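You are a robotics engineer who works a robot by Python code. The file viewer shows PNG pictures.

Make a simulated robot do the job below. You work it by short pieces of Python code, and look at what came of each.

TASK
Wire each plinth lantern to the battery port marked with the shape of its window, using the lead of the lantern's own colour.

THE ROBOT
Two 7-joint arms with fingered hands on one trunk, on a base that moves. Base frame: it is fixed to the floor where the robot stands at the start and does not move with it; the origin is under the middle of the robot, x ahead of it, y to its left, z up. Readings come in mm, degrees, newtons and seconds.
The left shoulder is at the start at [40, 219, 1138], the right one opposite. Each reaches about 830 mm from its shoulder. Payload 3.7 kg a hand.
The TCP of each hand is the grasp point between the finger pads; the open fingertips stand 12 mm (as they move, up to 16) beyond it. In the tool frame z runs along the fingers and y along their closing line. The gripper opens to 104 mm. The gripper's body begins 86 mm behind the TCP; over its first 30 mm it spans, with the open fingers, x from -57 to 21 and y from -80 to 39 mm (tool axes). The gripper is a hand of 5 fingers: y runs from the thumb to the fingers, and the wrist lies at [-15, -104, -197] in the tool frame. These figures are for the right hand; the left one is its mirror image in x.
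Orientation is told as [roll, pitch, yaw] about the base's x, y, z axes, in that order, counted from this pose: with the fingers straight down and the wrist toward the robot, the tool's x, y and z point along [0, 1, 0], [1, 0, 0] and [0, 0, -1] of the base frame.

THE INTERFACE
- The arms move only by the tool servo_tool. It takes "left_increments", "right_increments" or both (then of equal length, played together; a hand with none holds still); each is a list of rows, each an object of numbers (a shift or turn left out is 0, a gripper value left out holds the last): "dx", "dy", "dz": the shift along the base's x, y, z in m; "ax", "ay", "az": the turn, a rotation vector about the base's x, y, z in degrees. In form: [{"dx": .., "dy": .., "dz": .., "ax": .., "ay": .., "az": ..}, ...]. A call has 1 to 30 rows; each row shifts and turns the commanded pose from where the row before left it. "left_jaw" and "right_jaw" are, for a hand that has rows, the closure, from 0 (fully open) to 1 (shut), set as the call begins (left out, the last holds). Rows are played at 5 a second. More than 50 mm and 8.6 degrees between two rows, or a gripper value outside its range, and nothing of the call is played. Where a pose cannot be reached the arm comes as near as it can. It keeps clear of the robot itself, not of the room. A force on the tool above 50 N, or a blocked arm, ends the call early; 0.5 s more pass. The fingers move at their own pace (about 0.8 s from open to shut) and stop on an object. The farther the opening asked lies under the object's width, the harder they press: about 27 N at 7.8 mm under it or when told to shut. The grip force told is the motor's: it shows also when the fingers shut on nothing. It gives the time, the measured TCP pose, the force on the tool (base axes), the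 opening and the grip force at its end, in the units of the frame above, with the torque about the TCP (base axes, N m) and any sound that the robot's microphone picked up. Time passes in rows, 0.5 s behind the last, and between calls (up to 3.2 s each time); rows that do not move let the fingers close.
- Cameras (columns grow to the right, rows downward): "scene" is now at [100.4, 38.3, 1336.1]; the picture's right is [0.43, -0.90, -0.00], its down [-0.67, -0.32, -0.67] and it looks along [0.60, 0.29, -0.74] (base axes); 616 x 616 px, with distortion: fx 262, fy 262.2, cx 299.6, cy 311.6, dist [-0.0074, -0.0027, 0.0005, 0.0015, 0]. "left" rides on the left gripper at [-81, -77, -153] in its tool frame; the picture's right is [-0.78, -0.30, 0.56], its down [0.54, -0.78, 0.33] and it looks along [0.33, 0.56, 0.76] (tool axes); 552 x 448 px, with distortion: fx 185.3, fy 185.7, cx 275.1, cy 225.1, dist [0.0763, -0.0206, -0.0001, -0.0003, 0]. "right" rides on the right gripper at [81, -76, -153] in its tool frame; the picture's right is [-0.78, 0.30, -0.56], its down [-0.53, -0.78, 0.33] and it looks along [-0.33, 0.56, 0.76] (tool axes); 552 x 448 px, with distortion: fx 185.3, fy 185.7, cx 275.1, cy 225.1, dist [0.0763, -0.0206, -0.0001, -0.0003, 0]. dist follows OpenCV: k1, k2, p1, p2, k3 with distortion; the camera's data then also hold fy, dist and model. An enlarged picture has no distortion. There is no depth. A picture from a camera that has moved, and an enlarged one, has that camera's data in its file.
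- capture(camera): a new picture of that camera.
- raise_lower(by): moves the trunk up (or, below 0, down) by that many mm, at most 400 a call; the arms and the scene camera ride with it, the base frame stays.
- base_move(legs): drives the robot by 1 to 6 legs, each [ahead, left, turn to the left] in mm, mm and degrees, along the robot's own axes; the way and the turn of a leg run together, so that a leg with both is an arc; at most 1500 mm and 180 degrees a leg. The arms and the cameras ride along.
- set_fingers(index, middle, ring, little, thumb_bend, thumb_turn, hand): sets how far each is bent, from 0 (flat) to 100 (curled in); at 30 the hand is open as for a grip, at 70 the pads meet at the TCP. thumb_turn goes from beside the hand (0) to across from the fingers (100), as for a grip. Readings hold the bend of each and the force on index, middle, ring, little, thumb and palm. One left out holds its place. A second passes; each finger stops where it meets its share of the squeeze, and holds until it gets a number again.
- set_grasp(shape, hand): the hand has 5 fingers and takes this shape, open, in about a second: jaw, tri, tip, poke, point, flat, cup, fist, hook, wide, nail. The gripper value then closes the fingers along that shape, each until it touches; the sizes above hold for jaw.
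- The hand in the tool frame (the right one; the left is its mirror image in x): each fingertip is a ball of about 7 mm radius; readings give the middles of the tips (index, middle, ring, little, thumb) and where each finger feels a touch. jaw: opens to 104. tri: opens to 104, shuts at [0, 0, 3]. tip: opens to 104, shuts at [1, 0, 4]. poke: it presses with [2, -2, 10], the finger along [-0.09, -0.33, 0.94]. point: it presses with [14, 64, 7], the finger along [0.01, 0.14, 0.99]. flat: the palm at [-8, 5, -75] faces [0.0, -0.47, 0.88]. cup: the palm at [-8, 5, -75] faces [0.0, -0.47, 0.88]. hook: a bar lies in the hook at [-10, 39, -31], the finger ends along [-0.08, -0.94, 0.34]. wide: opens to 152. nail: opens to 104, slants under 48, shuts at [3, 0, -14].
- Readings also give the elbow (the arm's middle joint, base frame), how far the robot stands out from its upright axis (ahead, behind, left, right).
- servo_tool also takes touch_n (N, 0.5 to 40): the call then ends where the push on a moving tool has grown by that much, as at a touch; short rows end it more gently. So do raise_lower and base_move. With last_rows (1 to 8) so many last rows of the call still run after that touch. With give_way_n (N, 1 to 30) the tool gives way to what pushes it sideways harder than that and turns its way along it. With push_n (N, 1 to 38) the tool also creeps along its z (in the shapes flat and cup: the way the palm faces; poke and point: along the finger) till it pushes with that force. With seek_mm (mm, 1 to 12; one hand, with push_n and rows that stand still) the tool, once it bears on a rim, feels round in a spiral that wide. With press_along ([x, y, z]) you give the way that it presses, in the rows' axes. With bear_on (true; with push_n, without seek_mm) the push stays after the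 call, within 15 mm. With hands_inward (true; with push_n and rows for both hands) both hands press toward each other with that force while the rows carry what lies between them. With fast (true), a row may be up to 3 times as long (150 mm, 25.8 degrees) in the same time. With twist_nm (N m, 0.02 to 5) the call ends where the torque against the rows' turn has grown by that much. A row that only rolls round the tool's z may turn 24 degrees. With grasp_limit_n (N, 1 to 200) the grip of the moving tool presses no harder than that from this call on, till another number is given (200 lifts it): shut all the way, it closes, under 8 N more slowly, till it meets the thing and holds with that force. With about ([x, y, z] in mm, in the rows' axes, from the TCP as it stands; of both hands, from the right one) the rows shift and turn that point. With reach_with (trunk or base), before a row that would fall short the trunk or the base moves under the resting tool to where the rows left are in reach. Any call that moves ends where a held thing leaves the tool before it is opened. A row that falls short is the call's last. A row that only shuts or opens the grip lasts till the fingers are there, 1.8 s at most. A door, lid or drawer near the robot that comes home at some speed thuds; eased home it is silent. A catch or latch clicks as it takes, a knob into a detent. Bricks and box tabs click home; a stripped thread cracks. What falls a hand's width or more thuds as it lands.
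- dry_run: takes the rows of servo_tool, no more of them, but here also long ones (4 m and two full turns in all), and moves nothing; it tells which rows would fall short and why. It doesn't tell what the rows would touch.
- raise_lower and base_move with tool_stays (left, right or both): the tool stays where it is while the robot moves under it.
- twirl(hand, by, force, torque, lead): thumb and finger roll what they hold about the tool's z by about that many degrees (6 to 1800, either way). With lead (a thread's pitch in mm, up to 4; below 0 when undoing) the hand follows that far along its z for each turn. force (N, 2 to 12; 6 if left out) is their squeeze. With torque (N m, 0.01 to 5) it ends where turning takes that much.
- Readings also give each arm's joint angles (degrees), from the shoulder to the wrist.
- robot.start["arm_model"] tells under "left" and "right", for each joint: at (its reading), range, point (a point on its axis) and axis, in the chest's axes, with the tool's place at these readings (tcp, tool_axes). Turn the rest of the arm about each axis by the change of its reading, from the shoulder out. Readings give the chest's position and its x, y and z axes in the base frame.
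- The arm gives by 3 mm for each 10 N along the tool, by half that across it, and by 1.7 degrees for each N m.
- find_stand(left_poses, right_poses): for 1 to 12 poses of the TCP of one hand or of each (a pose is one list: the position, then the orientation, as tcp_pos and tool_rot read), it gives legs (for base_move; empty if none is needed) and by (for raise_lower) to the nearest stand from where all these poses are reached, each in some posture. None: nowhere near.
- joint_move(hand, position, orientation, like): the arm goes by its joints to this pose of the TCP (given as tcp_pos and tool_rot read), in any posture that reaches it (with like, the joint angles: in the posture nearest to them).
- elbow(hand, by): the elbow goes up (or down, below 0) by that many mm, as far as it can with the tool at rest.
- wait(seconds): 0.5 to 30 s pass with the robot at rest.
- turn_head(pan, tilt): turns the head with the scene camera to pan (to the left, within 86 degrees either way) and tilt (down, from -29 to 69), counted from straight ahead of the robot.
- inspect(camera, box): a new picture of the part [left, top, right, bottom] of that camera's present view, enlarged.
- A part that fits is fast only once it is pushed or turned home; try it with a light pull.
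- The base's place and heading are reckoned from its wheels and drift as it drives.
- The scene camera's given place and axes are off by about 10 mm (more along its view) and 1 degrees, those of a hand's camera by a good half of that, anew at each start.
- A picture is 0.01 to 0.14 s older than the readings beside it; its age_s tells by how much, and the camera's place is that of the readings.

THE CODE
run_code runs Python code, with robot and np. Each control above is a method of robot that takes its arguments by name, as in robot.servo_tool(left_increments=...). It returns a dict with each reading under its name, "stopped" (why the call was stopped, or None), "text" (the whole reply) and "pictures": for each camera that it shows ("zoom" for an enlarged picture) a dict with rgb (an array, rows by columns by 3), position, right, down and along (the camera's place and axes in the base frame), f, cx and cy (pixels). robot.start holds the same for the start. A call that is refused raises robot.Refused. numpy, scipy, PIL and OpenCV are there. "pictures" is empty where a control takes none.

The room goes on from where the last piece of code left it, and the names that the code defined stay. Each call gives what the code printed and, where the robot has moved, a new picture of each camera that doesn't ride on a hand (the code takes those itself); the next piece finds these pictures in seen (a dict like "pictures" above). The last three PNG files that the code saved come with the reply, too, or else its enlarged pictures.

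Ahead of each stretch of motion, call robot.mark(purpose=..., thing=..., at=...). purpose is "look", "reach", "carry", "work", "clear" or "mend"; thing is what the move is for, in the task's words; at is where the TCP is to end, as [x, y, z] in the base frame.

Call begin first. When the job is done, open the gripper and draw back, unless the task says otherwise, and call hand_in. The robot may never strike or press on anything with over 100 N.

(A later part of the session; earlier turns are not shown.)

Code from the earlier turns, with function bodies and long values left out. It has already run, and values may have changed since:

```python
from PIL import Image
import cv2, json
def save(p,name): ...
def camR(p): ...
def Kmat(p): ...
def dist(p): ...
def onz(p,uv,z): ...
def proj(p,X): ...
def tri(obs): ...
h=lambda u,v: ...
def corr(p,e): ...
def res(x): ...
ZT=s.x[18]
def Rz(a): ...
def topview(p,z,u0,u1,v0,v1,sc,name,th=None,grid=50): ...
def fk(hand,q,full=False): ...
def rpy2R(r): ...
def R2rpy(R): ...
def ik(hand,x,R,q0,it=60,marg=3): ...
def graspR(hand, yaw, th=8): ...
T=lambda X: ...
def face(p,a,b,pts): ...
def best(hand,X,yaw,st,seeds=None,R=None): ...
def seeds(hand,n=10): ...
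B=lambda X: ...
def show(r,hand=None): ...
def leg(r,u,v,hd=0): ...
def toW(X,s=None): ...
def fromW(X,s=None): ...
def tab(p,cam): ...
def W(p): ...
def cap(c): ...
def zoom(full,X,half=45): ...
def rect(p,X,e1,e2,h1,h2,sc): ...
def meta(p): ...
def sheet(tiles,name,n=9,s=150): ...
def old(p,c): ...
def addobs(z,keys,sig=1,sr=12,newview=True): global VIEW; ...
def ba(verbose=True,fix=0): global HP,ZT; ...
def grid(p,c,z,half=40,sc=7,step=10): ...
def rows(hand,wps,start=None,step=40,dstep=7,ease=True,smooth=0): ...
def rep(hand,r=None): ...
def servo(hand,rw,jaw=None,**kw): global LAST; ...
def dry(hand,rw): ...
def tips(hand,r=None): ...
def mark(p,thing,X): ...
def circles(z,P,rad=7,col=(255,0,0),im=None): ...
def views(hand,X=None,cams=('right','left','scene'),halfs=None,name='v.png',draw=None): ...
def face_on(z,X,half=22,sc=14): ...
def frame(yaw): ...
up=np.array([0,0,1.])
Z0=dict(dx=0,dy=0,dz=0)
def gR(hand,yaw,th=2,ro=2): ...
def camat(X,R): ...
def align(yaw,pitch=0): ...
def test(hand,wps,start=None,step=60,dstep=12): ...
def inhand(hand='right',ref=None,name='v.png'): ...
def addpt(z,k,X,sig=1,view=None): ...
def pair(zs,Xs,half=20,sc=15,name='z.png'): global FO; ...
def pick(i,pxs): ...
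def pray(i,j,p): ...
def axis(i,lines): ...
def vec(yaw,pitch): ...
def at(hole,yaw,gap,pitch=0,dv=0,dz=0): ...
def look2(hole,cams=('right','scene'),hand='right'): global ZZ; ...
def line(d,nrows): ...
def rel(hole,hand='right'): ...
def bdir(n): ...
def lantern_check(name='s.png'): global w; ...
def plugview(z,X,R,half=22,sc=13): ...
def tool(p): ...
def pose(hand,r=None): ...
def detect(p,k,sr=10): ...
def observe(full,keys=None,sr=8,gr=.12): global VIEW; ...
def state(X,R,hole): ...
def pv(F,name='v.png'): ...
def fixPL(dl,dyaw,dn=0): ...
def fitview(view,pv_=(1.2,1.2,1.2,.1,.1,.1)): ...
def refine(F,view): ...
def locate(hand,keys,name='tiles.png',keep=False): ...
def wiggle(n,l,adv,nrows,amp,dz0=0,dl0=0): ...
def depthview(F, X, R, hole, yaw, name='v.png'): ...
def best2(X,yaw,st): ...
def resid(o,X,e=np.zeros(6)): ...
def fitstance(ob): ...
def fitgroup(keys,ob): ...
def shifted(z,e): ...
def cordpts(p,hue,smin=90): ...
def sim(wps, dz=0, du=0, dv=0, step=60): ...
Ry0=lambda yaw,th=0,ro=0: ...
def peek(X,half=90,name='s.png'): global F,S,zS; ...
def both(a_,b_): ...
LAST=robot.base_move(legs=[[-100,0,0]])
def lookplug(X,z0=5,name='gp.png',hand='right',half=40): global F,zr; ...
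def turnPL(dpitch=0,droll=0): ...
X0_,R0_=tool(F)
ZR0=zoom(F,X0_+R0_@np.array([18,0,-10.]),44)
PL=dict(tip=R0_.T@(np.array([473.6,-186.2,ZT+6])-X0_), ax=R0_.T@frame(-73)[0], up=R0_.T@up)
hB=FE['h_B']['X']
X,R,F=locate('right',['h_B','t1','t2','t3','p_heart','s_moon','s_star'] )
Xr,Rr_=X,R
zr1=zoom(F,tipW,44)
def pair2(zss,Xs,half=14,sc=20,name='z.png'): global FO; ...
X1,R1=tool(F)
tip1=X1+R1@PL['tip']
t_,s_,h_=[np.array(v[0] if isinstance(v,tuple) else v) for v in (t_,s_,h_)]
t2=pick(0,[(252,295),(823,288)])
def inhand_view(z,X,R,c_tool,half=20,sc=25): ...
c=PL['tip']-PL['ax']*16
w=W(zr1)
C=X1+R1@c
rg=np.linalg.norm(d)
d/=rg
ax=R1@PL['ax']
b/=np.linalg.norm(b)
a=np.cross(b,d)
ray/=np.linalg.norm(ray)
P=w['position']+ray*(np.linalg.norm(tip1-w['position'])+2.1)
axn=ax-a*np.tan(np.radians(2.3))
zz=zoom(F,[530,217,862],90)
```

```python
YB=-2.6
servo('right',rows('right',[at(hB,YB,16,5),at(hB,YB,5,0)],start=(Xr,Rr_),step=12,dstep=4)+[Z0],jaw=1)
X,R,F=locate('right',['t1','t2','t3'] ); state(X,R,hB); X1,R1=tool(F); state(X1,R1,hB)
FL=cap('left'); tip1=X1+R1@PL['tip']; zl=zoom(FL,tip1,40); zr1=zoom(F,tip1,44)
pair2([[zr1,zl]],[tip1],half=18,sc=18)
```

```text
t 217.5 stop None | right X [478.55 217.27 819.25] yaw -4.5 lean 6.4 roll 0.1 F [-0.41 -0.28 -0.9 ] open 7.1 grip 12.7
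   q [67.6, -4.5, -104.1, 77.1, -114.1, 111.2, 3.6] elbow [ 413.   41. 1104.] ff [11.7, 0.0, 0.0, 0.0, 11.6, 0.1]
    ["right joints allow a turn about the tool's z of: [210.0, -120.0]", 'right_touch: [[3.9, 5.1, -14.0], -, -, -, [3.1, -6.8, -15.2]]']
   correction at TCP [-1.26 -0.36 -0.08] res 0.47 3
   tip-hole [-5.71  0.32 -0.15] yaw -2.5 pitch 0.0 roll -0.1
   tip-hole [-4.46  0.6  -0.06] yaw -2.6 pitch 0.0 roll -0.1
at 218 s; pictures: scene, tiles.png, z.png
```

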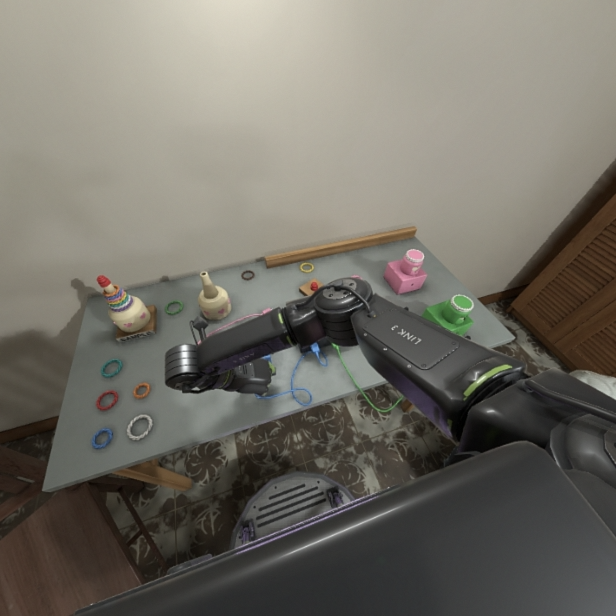

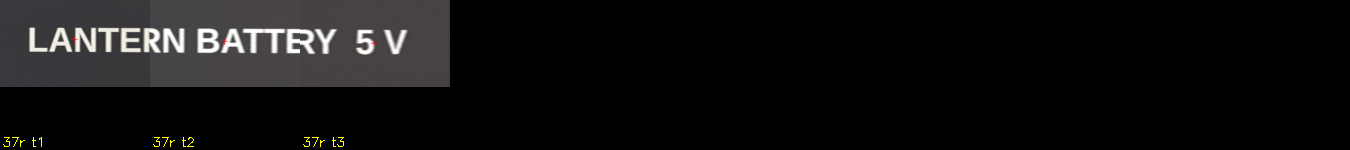

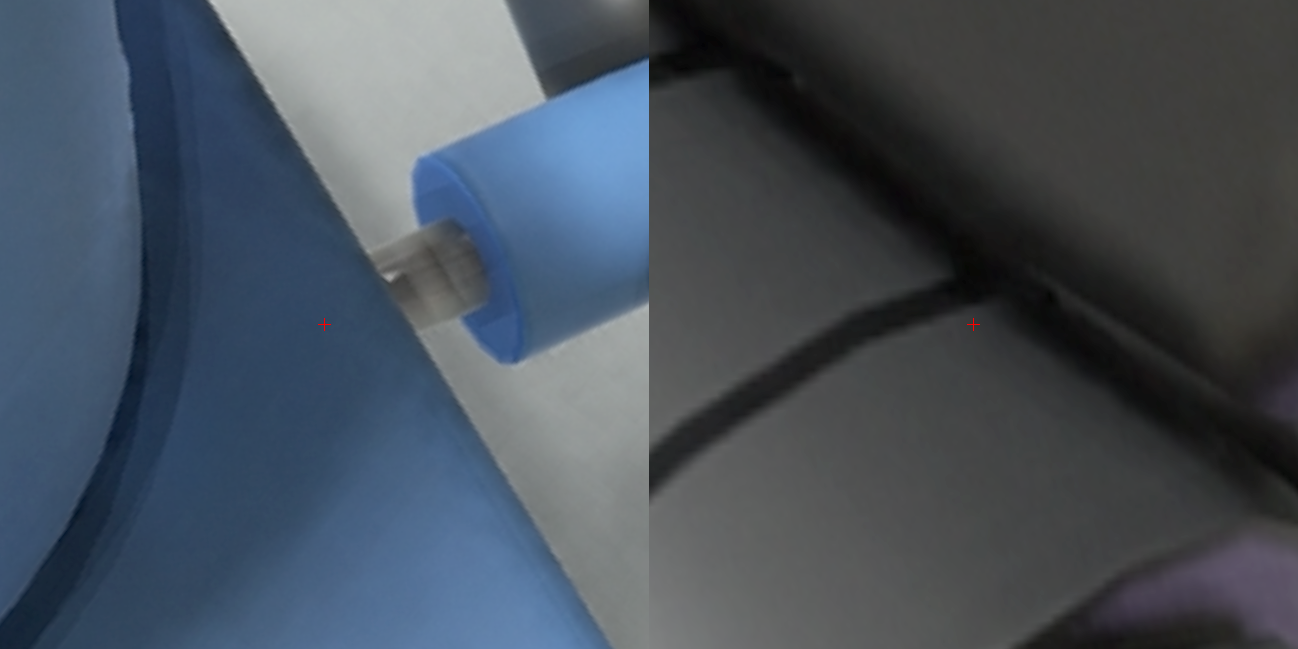

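```python
n,l=frame(YB)
def topv(F,Xc,z,half=45,sc=6):
    zz=zoom(F,[Xc[0],Xc[1],z],80); return grid(zz,(Xc[0],Xc[1]),z,half,sc)
TV0=topv(F,(525,235),ZT+62)
mark('work','blue lead round plug into the blue lantern',at(hB,YB,-10)[0])
servo('right',line(n*10-l*.2,7)+[Z0]*2,jaw=1,touch_n=4.5,grasp_limit_n=16)
F=cap('right'); X,R=tool(F); state(X,R,hB)
Image.fromarray(np.hstack([TV0,topv(F,(525,235),ZT+62)])).save('z.png'); pv(F)
```

```text
t 219.1 stop stopped in row 5 (right hand): the force on the tool changed by as much as was asked; the commanded pose now lies on the row's line, as far along as the tool got | right X [481.37 217.66 818.06] yaw -4.4 lean 6.5 roll -0.0 F [-2.4   0.39  0.9 ] open 6.5 grip 15.9
   q [64.6, -4.0, -100.5, 76.0, -119.0, 113.4, 1.3] elbow [ 408.   40. 1091.] ff [13.9, 0.0, 0.1, 0.1, 13.7, 0.0]
    ["right joints allow a turn about the tool's z of: [210.0, -120.0]", "stopped in row 5 (right hand): the force on the tool changed by as much as was asked; the commanded pose now lies on the row's line, as far along as the tool got", 'right_touch: [[6.4, 5.1, -14.2], -, -, -, [4.0, -7.7, -13.5]]']
   tip-hole [-1.67  1.03 -1.18] yaw -2.5 pitch 0.2 roll 0.0
at 219 s; pictures: scene, z.png, v.png
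```

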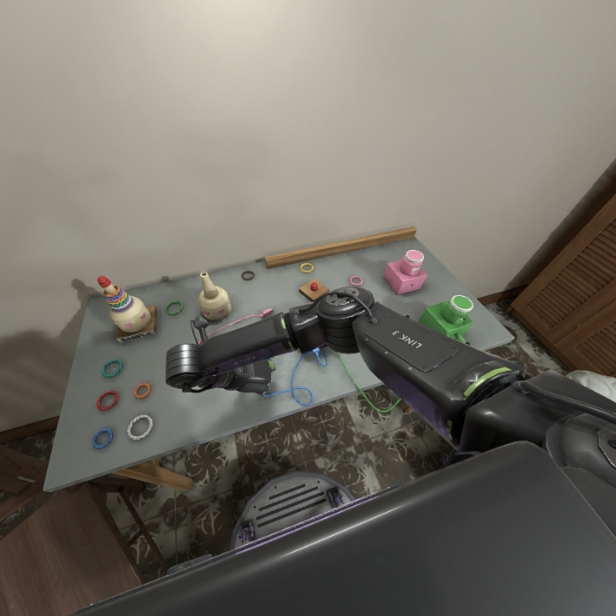

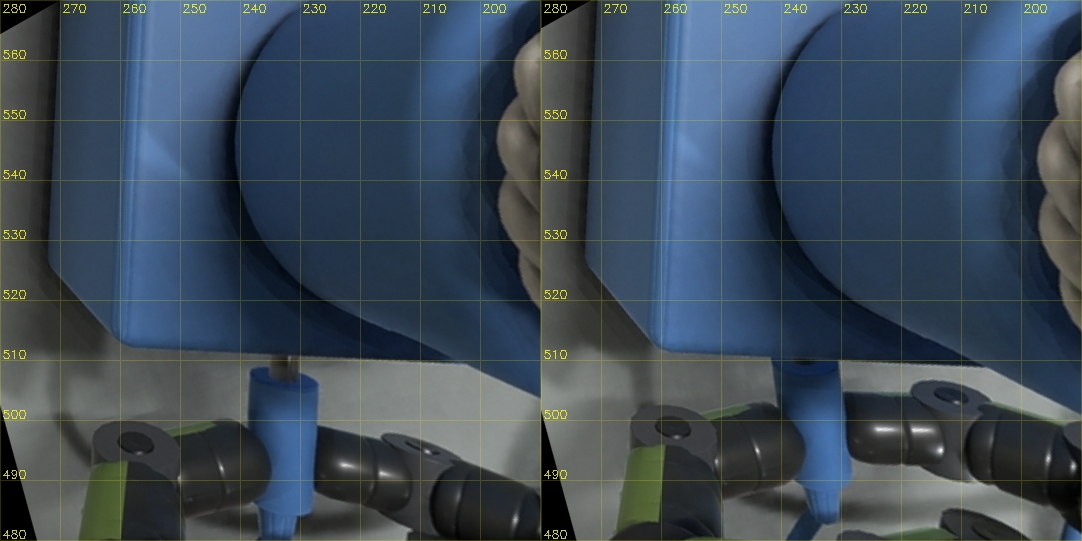

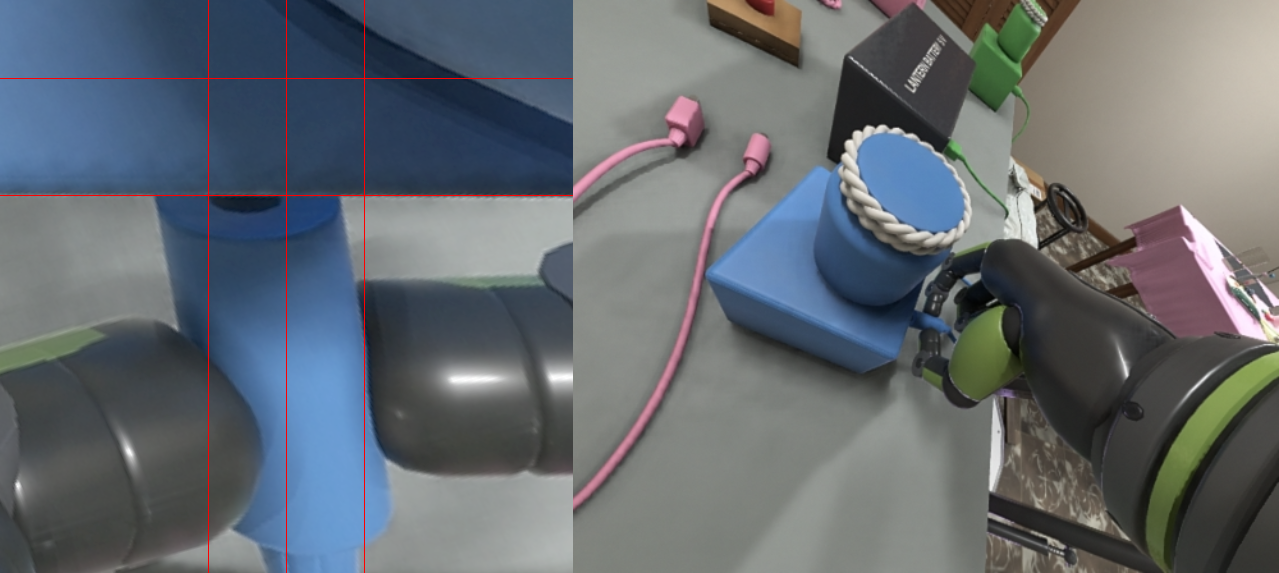

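```python
zr3=zoom(F,X+R@PL['tip']*.7,44); c=PL['tip']-PL['ax']*16
Image.fromarray(np.hstack([inhand_view(zr1,X1,R1,c),inhand_view(zr3,X,R,c)])).save('z.png')
print(LAST['right_fingertips'],LAST['right_moment'])
FL=cap('left'); S=cap('scene'); tip1=X+R@PL['tip']
Image.fromarray(np.hstack([cv2.resize(zoom(FL,tip1,50)['rgb'],(757,616)),zoom(S,tip1,50)['rgb']])).save('s2.png')
```

```text
[[7.2, 9.2, -13.8], [-8.5, -1.9, -58.3], [-25.5, -5.1, -65.8], [-36.9, -5.6, -70.5], [1.7, -12.2, -14.8]] [0.01, -0.06, 0.02]
at 219 s; pictures: z.png, s2.png
```

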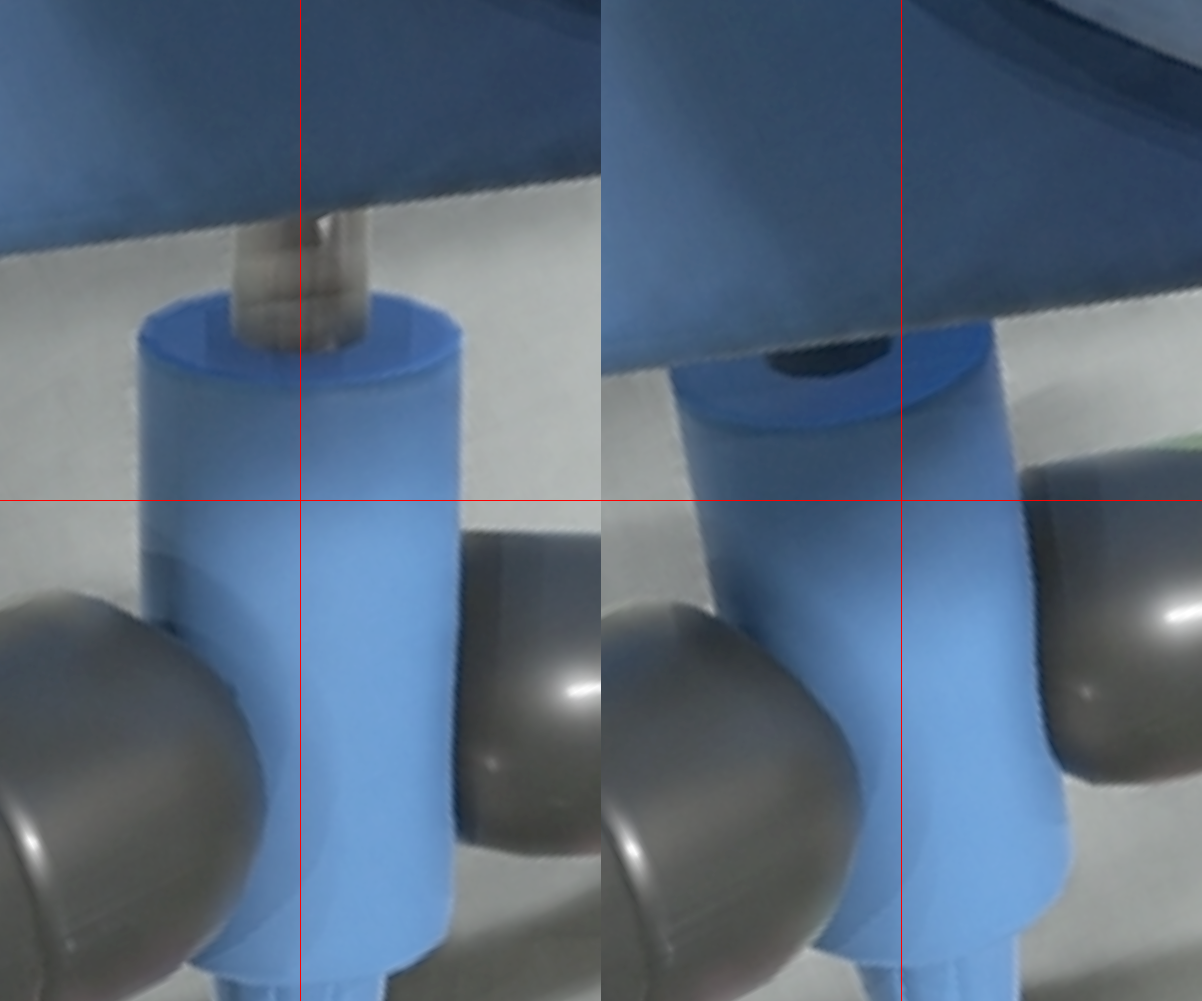

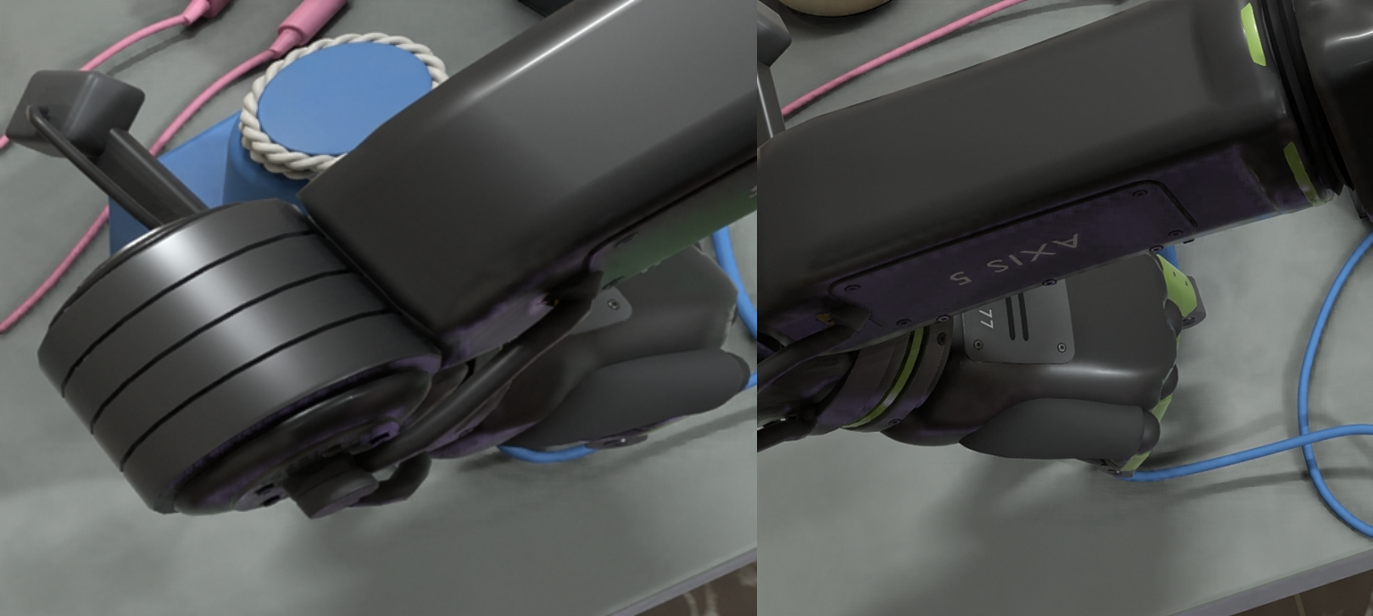

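```python
mark('mend','blue lead round plug: straighten it in the pinch',X-n*8)
servo('right',line(-n*8,3)+[Z0]*2,jaw=1,grasp_limit_n=10)
F=cap('right'); X,R=tool(F); state(X,R,hB); zr3=zoom(F,X+R@PL['tip']*.7,44)
Image.fromarray(np.hstack([inhand_view(zr1,X1,R1,c),inhand_view(zr3,X,R,c)])).save('z.png'); print(LAST['right_fingertips'])
```

```text
t 220.1 stop None | right X [474.47 217.47 817.99] yaw -4.6 lean 6.6 roll 0.0 F [ 0.25 -0.19  0.6 ] open 6.4 grip 10.0
   q [64.3, -3.9, -100.5, 77.5, -118.7, 114.1, 2.8] elbow [ 408.   38. 1089.] ff [9.3, 0.0, 0.0, 0.0, 8.8, 0.1]
    ["right joints allow a turn about the tool's z of: [210.0, -120.0]", 'left_mean force: [0.14, 0.27, -0.17]', 'right_mean force: [-0.27, -0.02, 0.0]', 'right_touch: [[5.0, 4.7, -12.5], -, -, -, [5.1, -7.5, -13.7]]']
   tip-hole [-8.58  0.77 -1.24] yaw -2.7 pitch 0.2 roll -0.0
[[3.7, 8.5, -14.7], [-8.5, -1.9, -58.3], [-25.5, -5.1, -65.8], [-36.9, -5.6, -70.5], [5.9, -12.9, -14.6]]
at 220 s; pictures: scene, z.png
```

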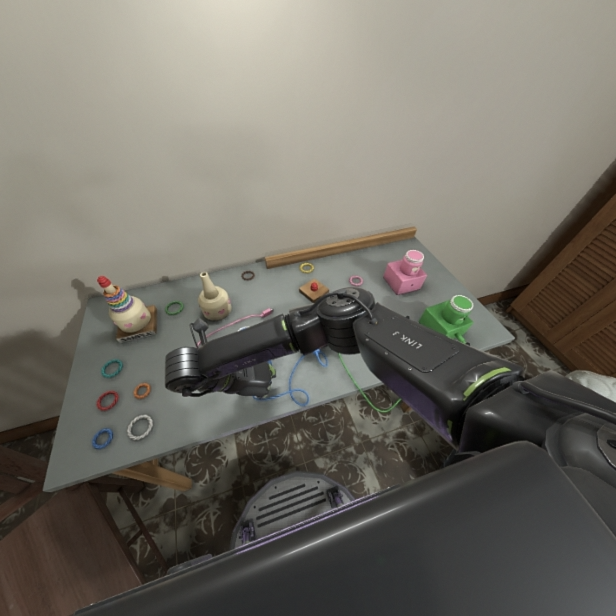

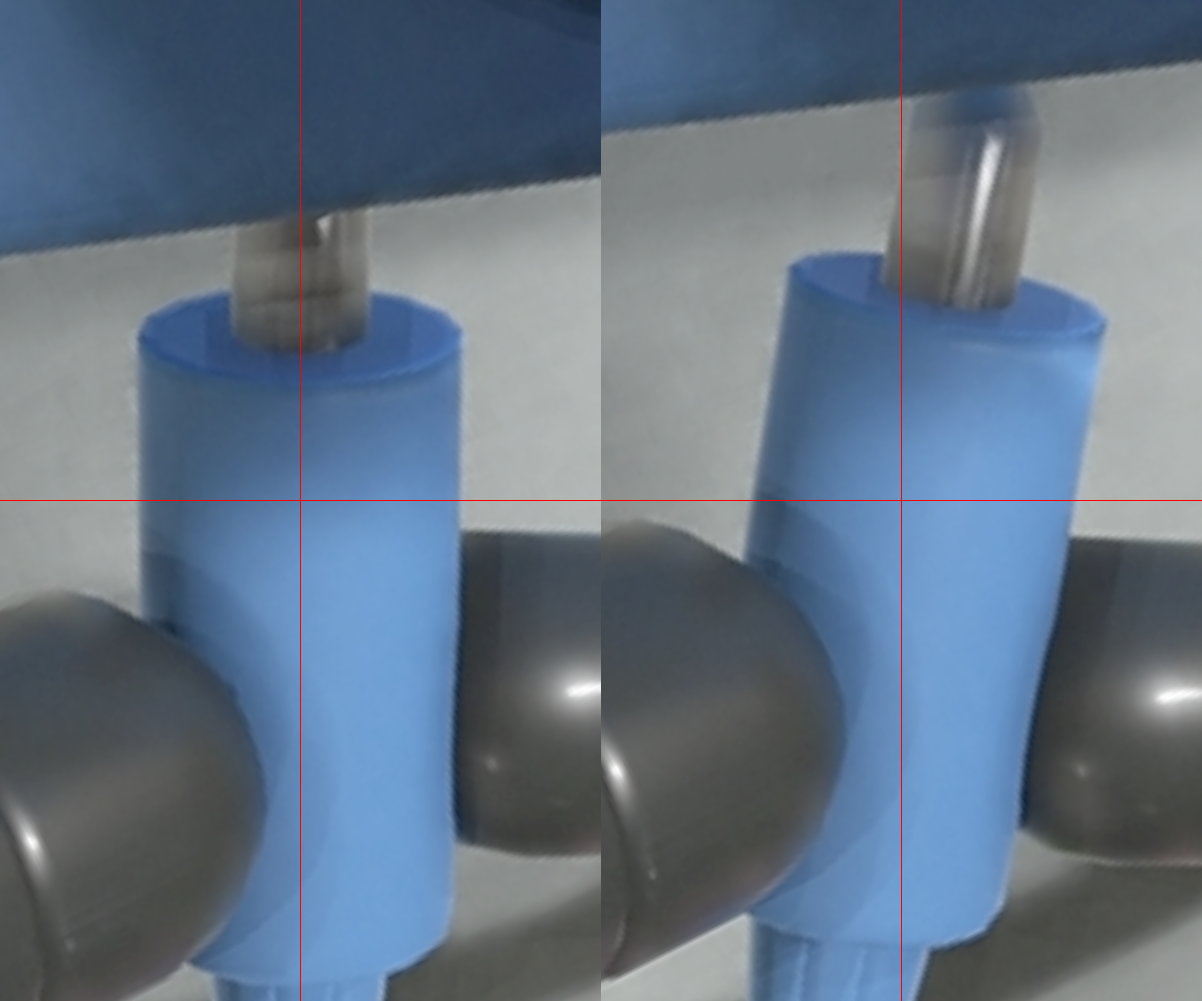

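```python
F=cap('right'); X,R=tool(F); state(X,R,hB); zr4=zoom(F,X+R@PL['tip']*.7,44)
Image.fromarray(np.hstack([inhand_view(zr3,X,R,c),inhand_view(zr4,X,R,c)])).save('z.png')
```

```text
tip-hole [-8.58  0.77 -1.24] yaw -2.7 pitch 0.2 roll -0.0
at 220 s; pictures: z.png
```

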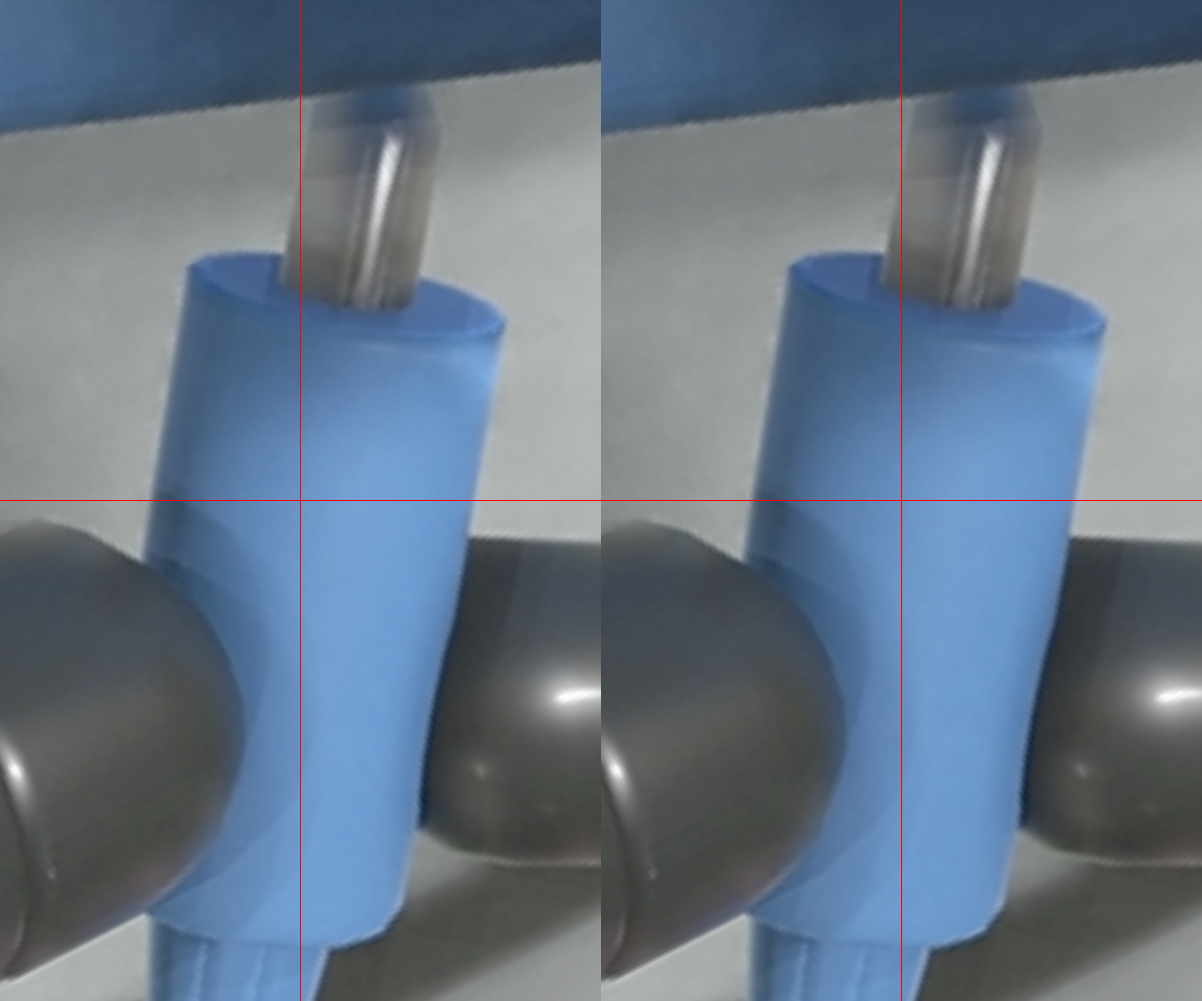

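```python
def refit(z,X,R,c,e1,e2,minor,tilt,L0=323.,base=2.1):
    # e1,e2: shoulder extremes in inhand_view px (600x1000 tile), minor: half minor axis px, tilt: deg to image right
    w=W(z); C=X+R@c; d=C-w['position']; rg=np.linalg.norm(d); d/=rg; ax=R@PL['ax']; b=-(ax-d*(ax@d)); b/=np.linalg.norm(b); a=np.cross(b,d)
    m=(np.array(e1)+e2)/2; L=np.linalg.norm(np.array(e1,float)-e2)
    P=C+a*(m[0]-300)/25+b*(m[1]-500)/25; k=13*25/L   # true diameter 13
    Sh=w['position']+(P-w['position'])*k*SC13
    r=Sh-w['position']; r/=np.linalg.norm(r); s=np.arcsin(minor/(L/2)); t=np.radians(tilt)
    e=-b*np.cos(t)+a*np.sin(t); # in image plane
    nrm=np.cross(e,r); e=np.cross(r,nrm); e/=np.linalg.norm(e)
    A=e*np.cos(s)-r*np.sin(s); return R.T@(Sh-X),R.T@A
SC13=1.0
s0,a0=refit(zr1,X1,R1,c,(139,335),(462,339),46,0.2); print('before',s0+a0*9.4,a0,'PL',PL['tip'],PL['ax'])
s1,a1=refit(zr4,X,R,c,(188,270),(505,324),36,9.3); print('now',s1+a1*9.4,a1)
```

```text
before [26.96 -0.46 -7.38] [ 0.99 -0.03  0.11] PL [ 27.95  -2.02 -10.08] [ 0.99 -0.03  0.11]
now [28.24  3.22 -7.23] [0.99 0.13 0.08]
at 220 s; pictures: none, as the robot has not moved
```

```python
upT=R0_.T@up
PL['tip']=PL['tip']+(s1+a1*9.4)-(s0+a0*9.4); PL['ax']=a1/np.linalg.norm(a1); PL['up']=upT-PL['ax']*(upT@PL['ax']); PL['up']/=np.linalg.norm(PL['up'])
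CO=np.array([-.8,-.45,-.2]); state(X+CO,R,hB)
mark('work','blue lead round plug into the blue lantern',at(hB,YB,-10)[0])
servo('right',rows('right',[at(hB,YB,8,0),at(hB,YB,3.5,0)],start=(X+CO,R),step=3,dstep=4)+[Z0],jaw=1)
F=cap('right'); X,R=tool(F); state(X+CO,R,hB); c=PL['tip']-PL['ax']*16; zr5=zoom(F,X+R@PL['tip']*.7,44)
Image.fromarray(np.hstack([inhand_view(zr5,X,R,c),cv2.resize(np.hstack([TV0,topv(F,(525,235),ZT+62)]),(2000,1000))[:1000,:][:,:1400] ][:1])).save('z.png')
Image.fromarray(np.hstack([TV0,topv(F,(525,235),ZT+62)])).save('v.png'); print(LAST['right_fingertips'])
```

```text
tip-hole [-8.38 -3.46 -1.45] yaw -12.0 pitch 1.7 roll 0.2
t 221.4 stop None | right X [478.56 215.42 820.54] yaw 5.1 lean 4.5 roll 0.1 F [ 0.85 -0.6   0.2 ] open 6.1 grip 9.9
   q [66.5, -2.7, -103.0, 80.9, -119.8, 112.1, -5.0] elbow [ 416.   33. 1096.] ff [9.0, 0.0, 0.0, 0.0, 8.5, 0.0]
    ["right joints allow a turn about the tool's z of: [220.0, -110.0]", 'right_touch: [[4.3, 3.9, -12.1], -, -, -, [4.5, -7.7, -13.2]]']
   tip-hole [-3.58 -0.72  0.09] yaw -2.3 pitch -0.3 roll -0.2
[[2.6, 9.7, -14.0], [-8.5, -1.9, -58.3], [-25.5, -5.1, -65.8], [-36.9, -5.6, -70.5], [5.8, -12.9, -14.5]]
at 221 s; pictures: scene, z.png, v.png
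```

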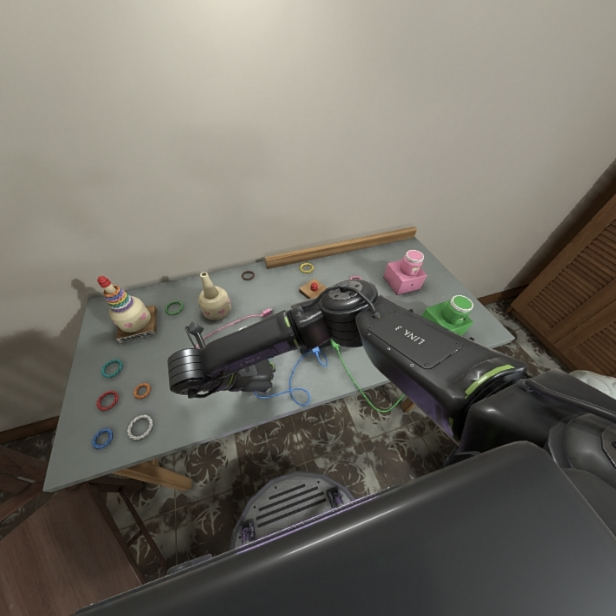

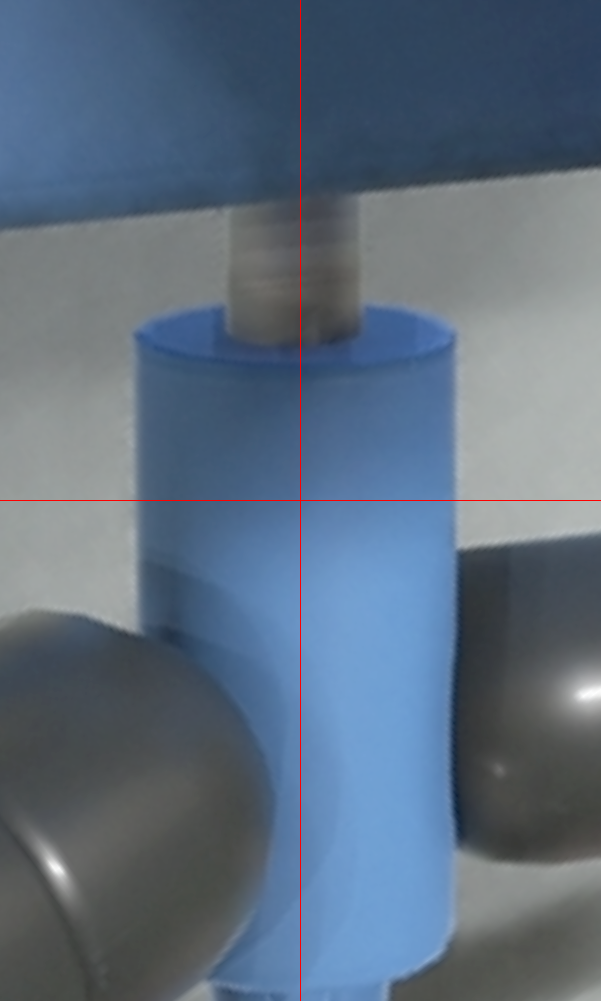

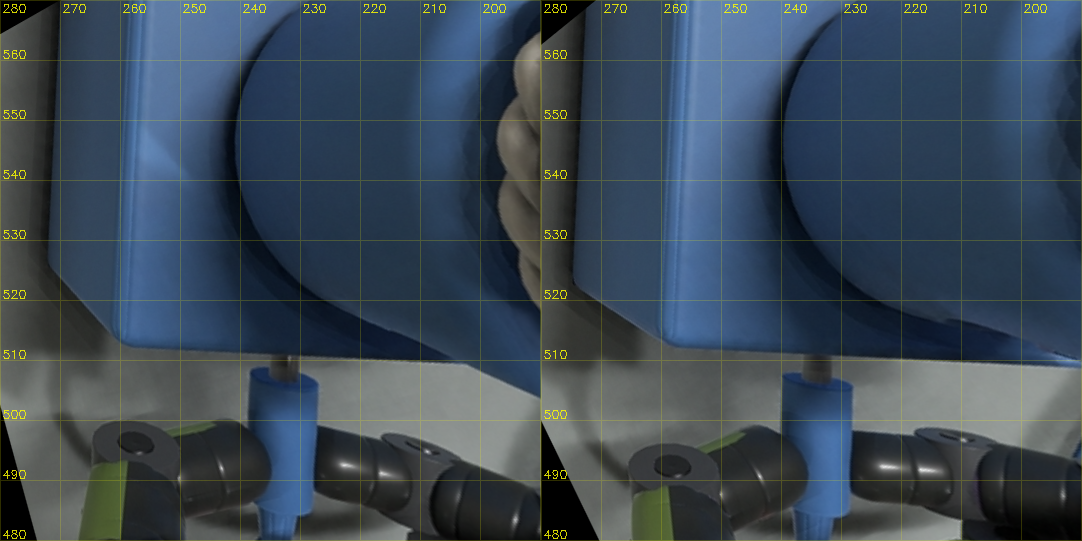

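```python
TV1=topv(F,(525,235),ZT+62); Xa,Ra=X,R
servo('right',line(n*8.5-l*.2+up*.3,6)+[Z0]*2,jaw=1,touch_n=5)
F=cap('right'); X,R=tool(F); state(X+[-.8,.7,-.2],R,hB); zr6=zoom(F,X+R@PL['tip']*.7,44)
Image.fromarray(np.hstack([inhand_view(zr5,Xa,Ra,c),inhand_view(zr6,X,R,c)])).save('z.png')
Image.fromarray(np.hstack([TV1,topv(F,(525,235),ZT+62)])).save('v.png'); print(LAST['right_fingertips'])
```

```text
t 223.3 stop stopped in row 7 (right hand): the force on the tool changed by as much as was asked; the commanded pose now lies on the row's line, as far along as the tool got | right X [484.49 215.56 822.45] yaw 4.8 lean 4.7 roll 0.2 F [-0.73 -1.23 -0.6 ] open 6.0 grip 10.2
   q [66.6, -2.8, -102.8, 79.8, -120.1, 111.8, -6.1] elbow [ 416.   33. 1096.] ff [10.0, 0.0, 0.0, 0.1, 8.2, 0.0]
    ["right joints allow a turn about the tool's z of: [230.0, -110.0]", "stopped in row 7 (right hand): the force on the tool changed by as much as was asked; the commanded pose now lies on the row's line, as far along as the tool got", 'right_touch: [[3.8, 4.8, -13.0], -, -, -, [3.6, -8.3, -13.4]]']
   tip-hole [2.32 0.44 2.09] yaw -2.5 pitch -0.2 roll -0.2
[[3.2, 7.8, -12.9], [-8.5, -1.9, -58.3], [-25.5, -5.1, -65.8], [-36.9, -5.6, -70.5], [4.5, -12.8, -14.9]]
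at 223 s; pictures: scene, z.png, v.png
```

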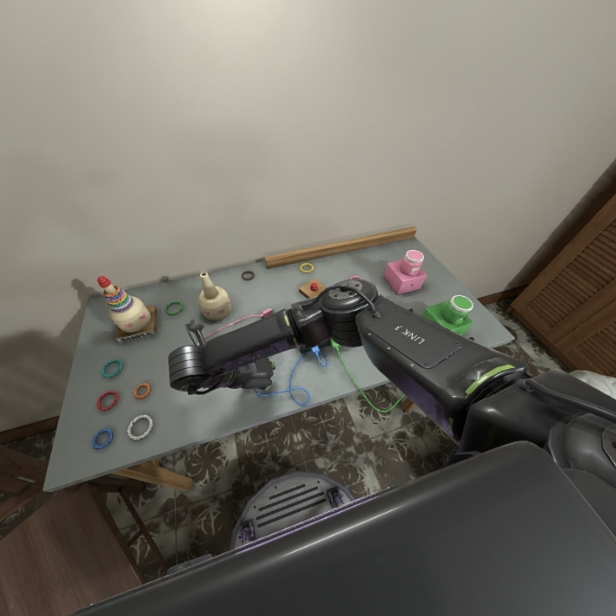

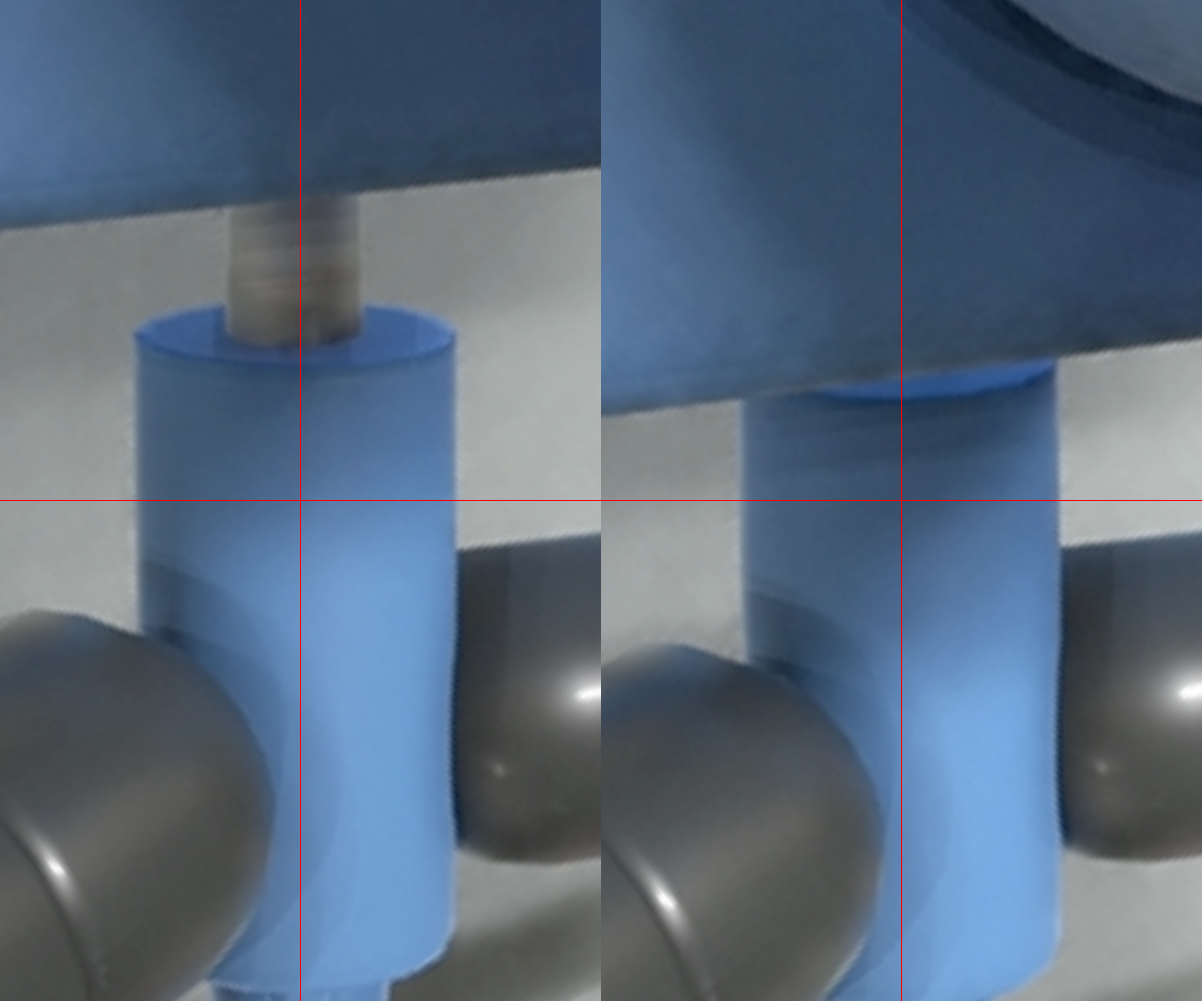

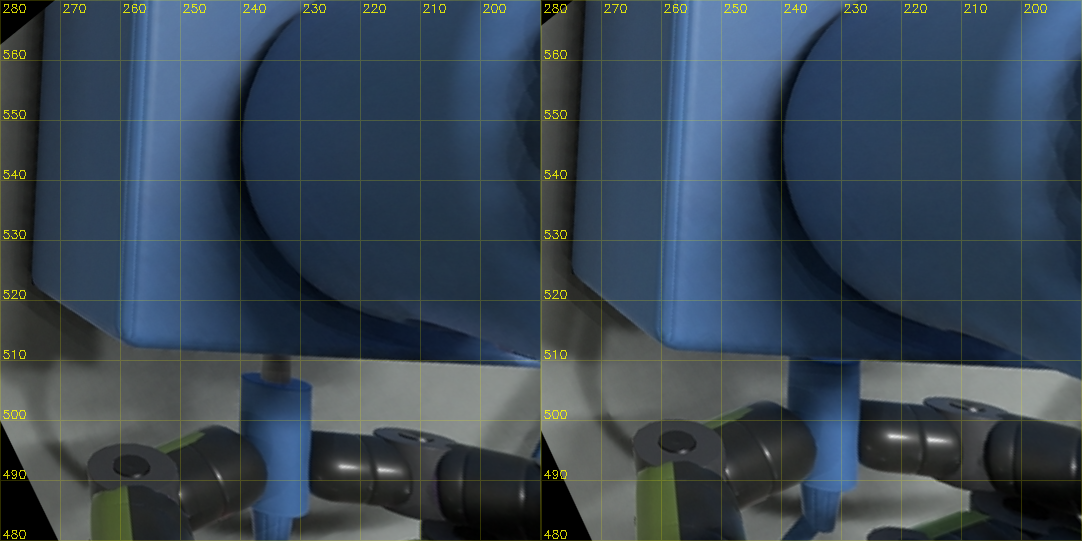

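```python
servo('right',wiggle(n,l,11,12,.5,dz0=-1.5,dl0=-.4)+[Z0],jaw=1,touch_n=9)
print([x for x in LAST['text'].split('\n') if 'heard' in x or 'sound' in x])
F=cap('right'); X,R=tool(F); state(X+[-.8,.7,-.2],R,hB); zr7=zoom(F,X+R@PL['tip']*.7,44)
Image.fromarray(np.hstack([inhand_view(zr5,Xa,Ra,c),inhand_view(zr7,X,R,c)])).save('z.png')
Image.fromarray(np.hstack([TV1,topv(F,(525,235),ZT+62)])).save('v.png'); print(LAST['right_fingertips'])
```

```text
t 226.2 stop None | right X [489.97 216.11 819.69] yaw 5.1 lean 4.5 roll 0.1 F [-8.16 -1.36  1.1 ] open 6.8 grip 10.3
   q [64.9, -2.6, -100.4, 77.9, -123.2, 112.7, -8.8] elbow [ 412.   34. 1089.] ff [10.6, 0.0, 0.0, 0.0, 8.7, 0.1]
    ["right joints allow a turn about the tool's z of: [230.0, -180.0]", 'right_touch: [[4.4, 6.2, -12.7], -, -, -, [1.0, -7.1, -13.4]]']
[]
   tip-hole [ 7.82  1.08 -0.74] yaw -2.3 pitch -0.3 roll -0.1
[[4.3, 9.3, -14.1], [-8.5, -1.9, -58.3], [-25.5, -5.1, -65.8], [-36.9, -5.6, -70.5], [1.4, -12.4, -14.1]]
at 226 s; pictures: scene, z.png, v.png
```

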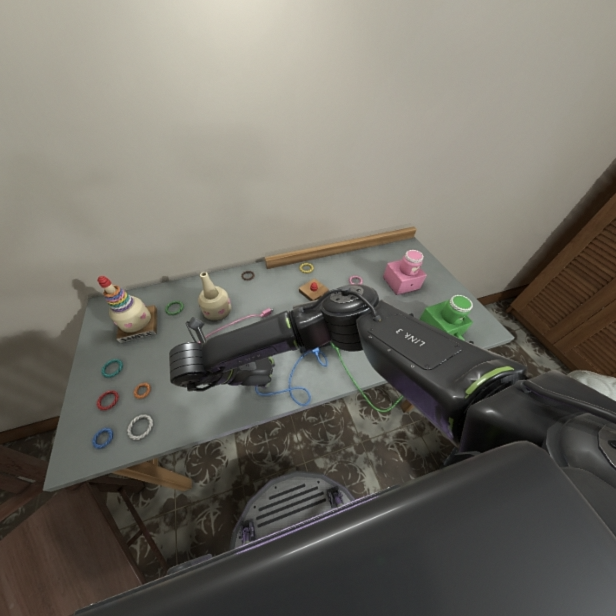

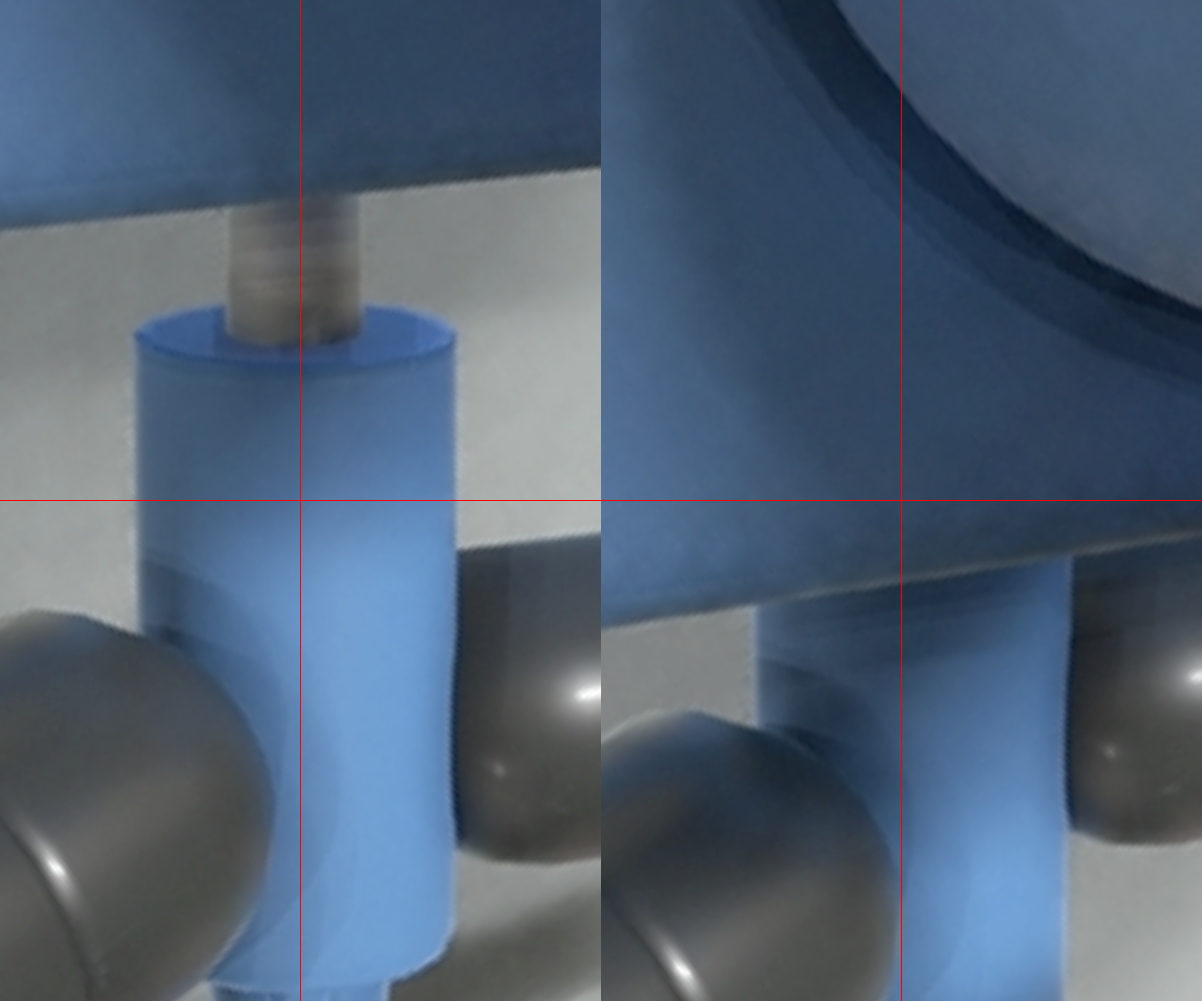

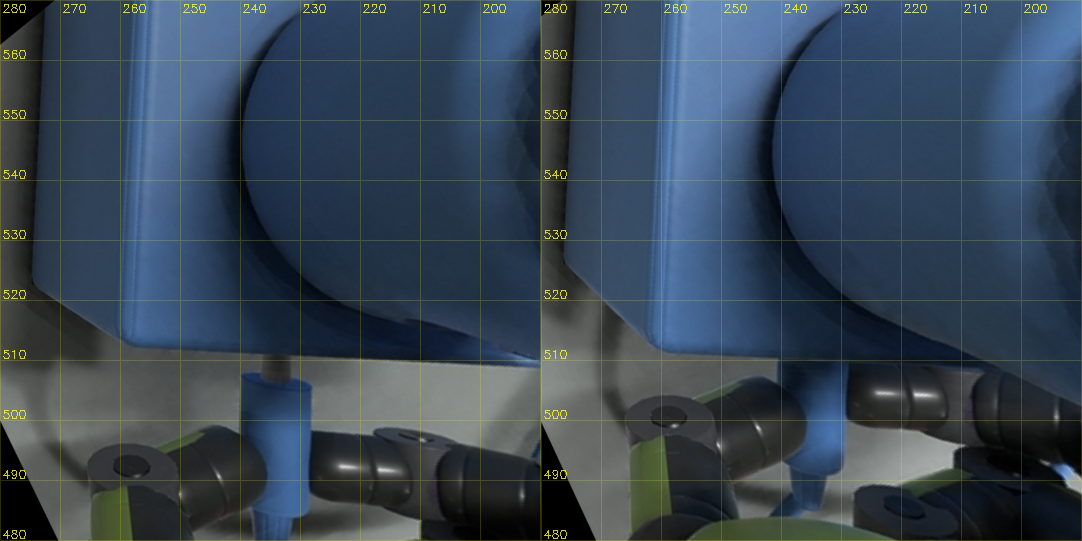

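```python
servo('right',wiggle(n,l,6,10,.7,dz0=0,dl0=0)+[Z0],jaw=1,touch_n=6)
print([x for x in LAST['text'].split('\n') if 'heard' in x or 'sound' in x])
F=cap('right'); X,R=tool(F); state(X+[-.8,.7,-.2],R,hB); zr7=zoom(F,X+R@PL['tip']*.7,44)
Image.fromarray(np.hstack([inhand_view(zr5,Xa,Ra,c),inhand_view(zr7,X,R,c)])).save('z.png')
Image.fromarray(np.hstack([TV1,topv(F,(525,235),ZT+62)])).save('v.png'); print(LAST['right_fingertips'])
```

```text
t 228.6 stop None | right X [498.71 215.76 820.37] yaw 5.1 lean 4.5 roll -0.0 F [-7.94 -0.38  1.  ] open 6.9 grip 9.6
   q [65.4, -2.8, -100.4, 76.5, -123.2, 112.0, -10.2] elbow [ 416.   33. 1092.] ff [9.8, 0.0, 0.1, 0.0, 9.1, 0.0]
    ["right joints allow a turn about the tool's z of: [230.0, -180.0]", 'right_touch: [[3.9, 4.5, -13.1], -, -, -, [3.0, -8.5, -14.0]]']
[]
   tip-hole [16.57  0.72 -0.07] yaw -2.3 pitch -0.3 roll -0.0
[[4.3, 8.5, -13.6], [-8.5, -1.9, -58.3], [-25.5, -5.1, -65.8], [-36.9, -5.6, -70.5], [2.6, -13.0, -15.2]]
at 229 s; pictures: scene, z.png, v.png
```

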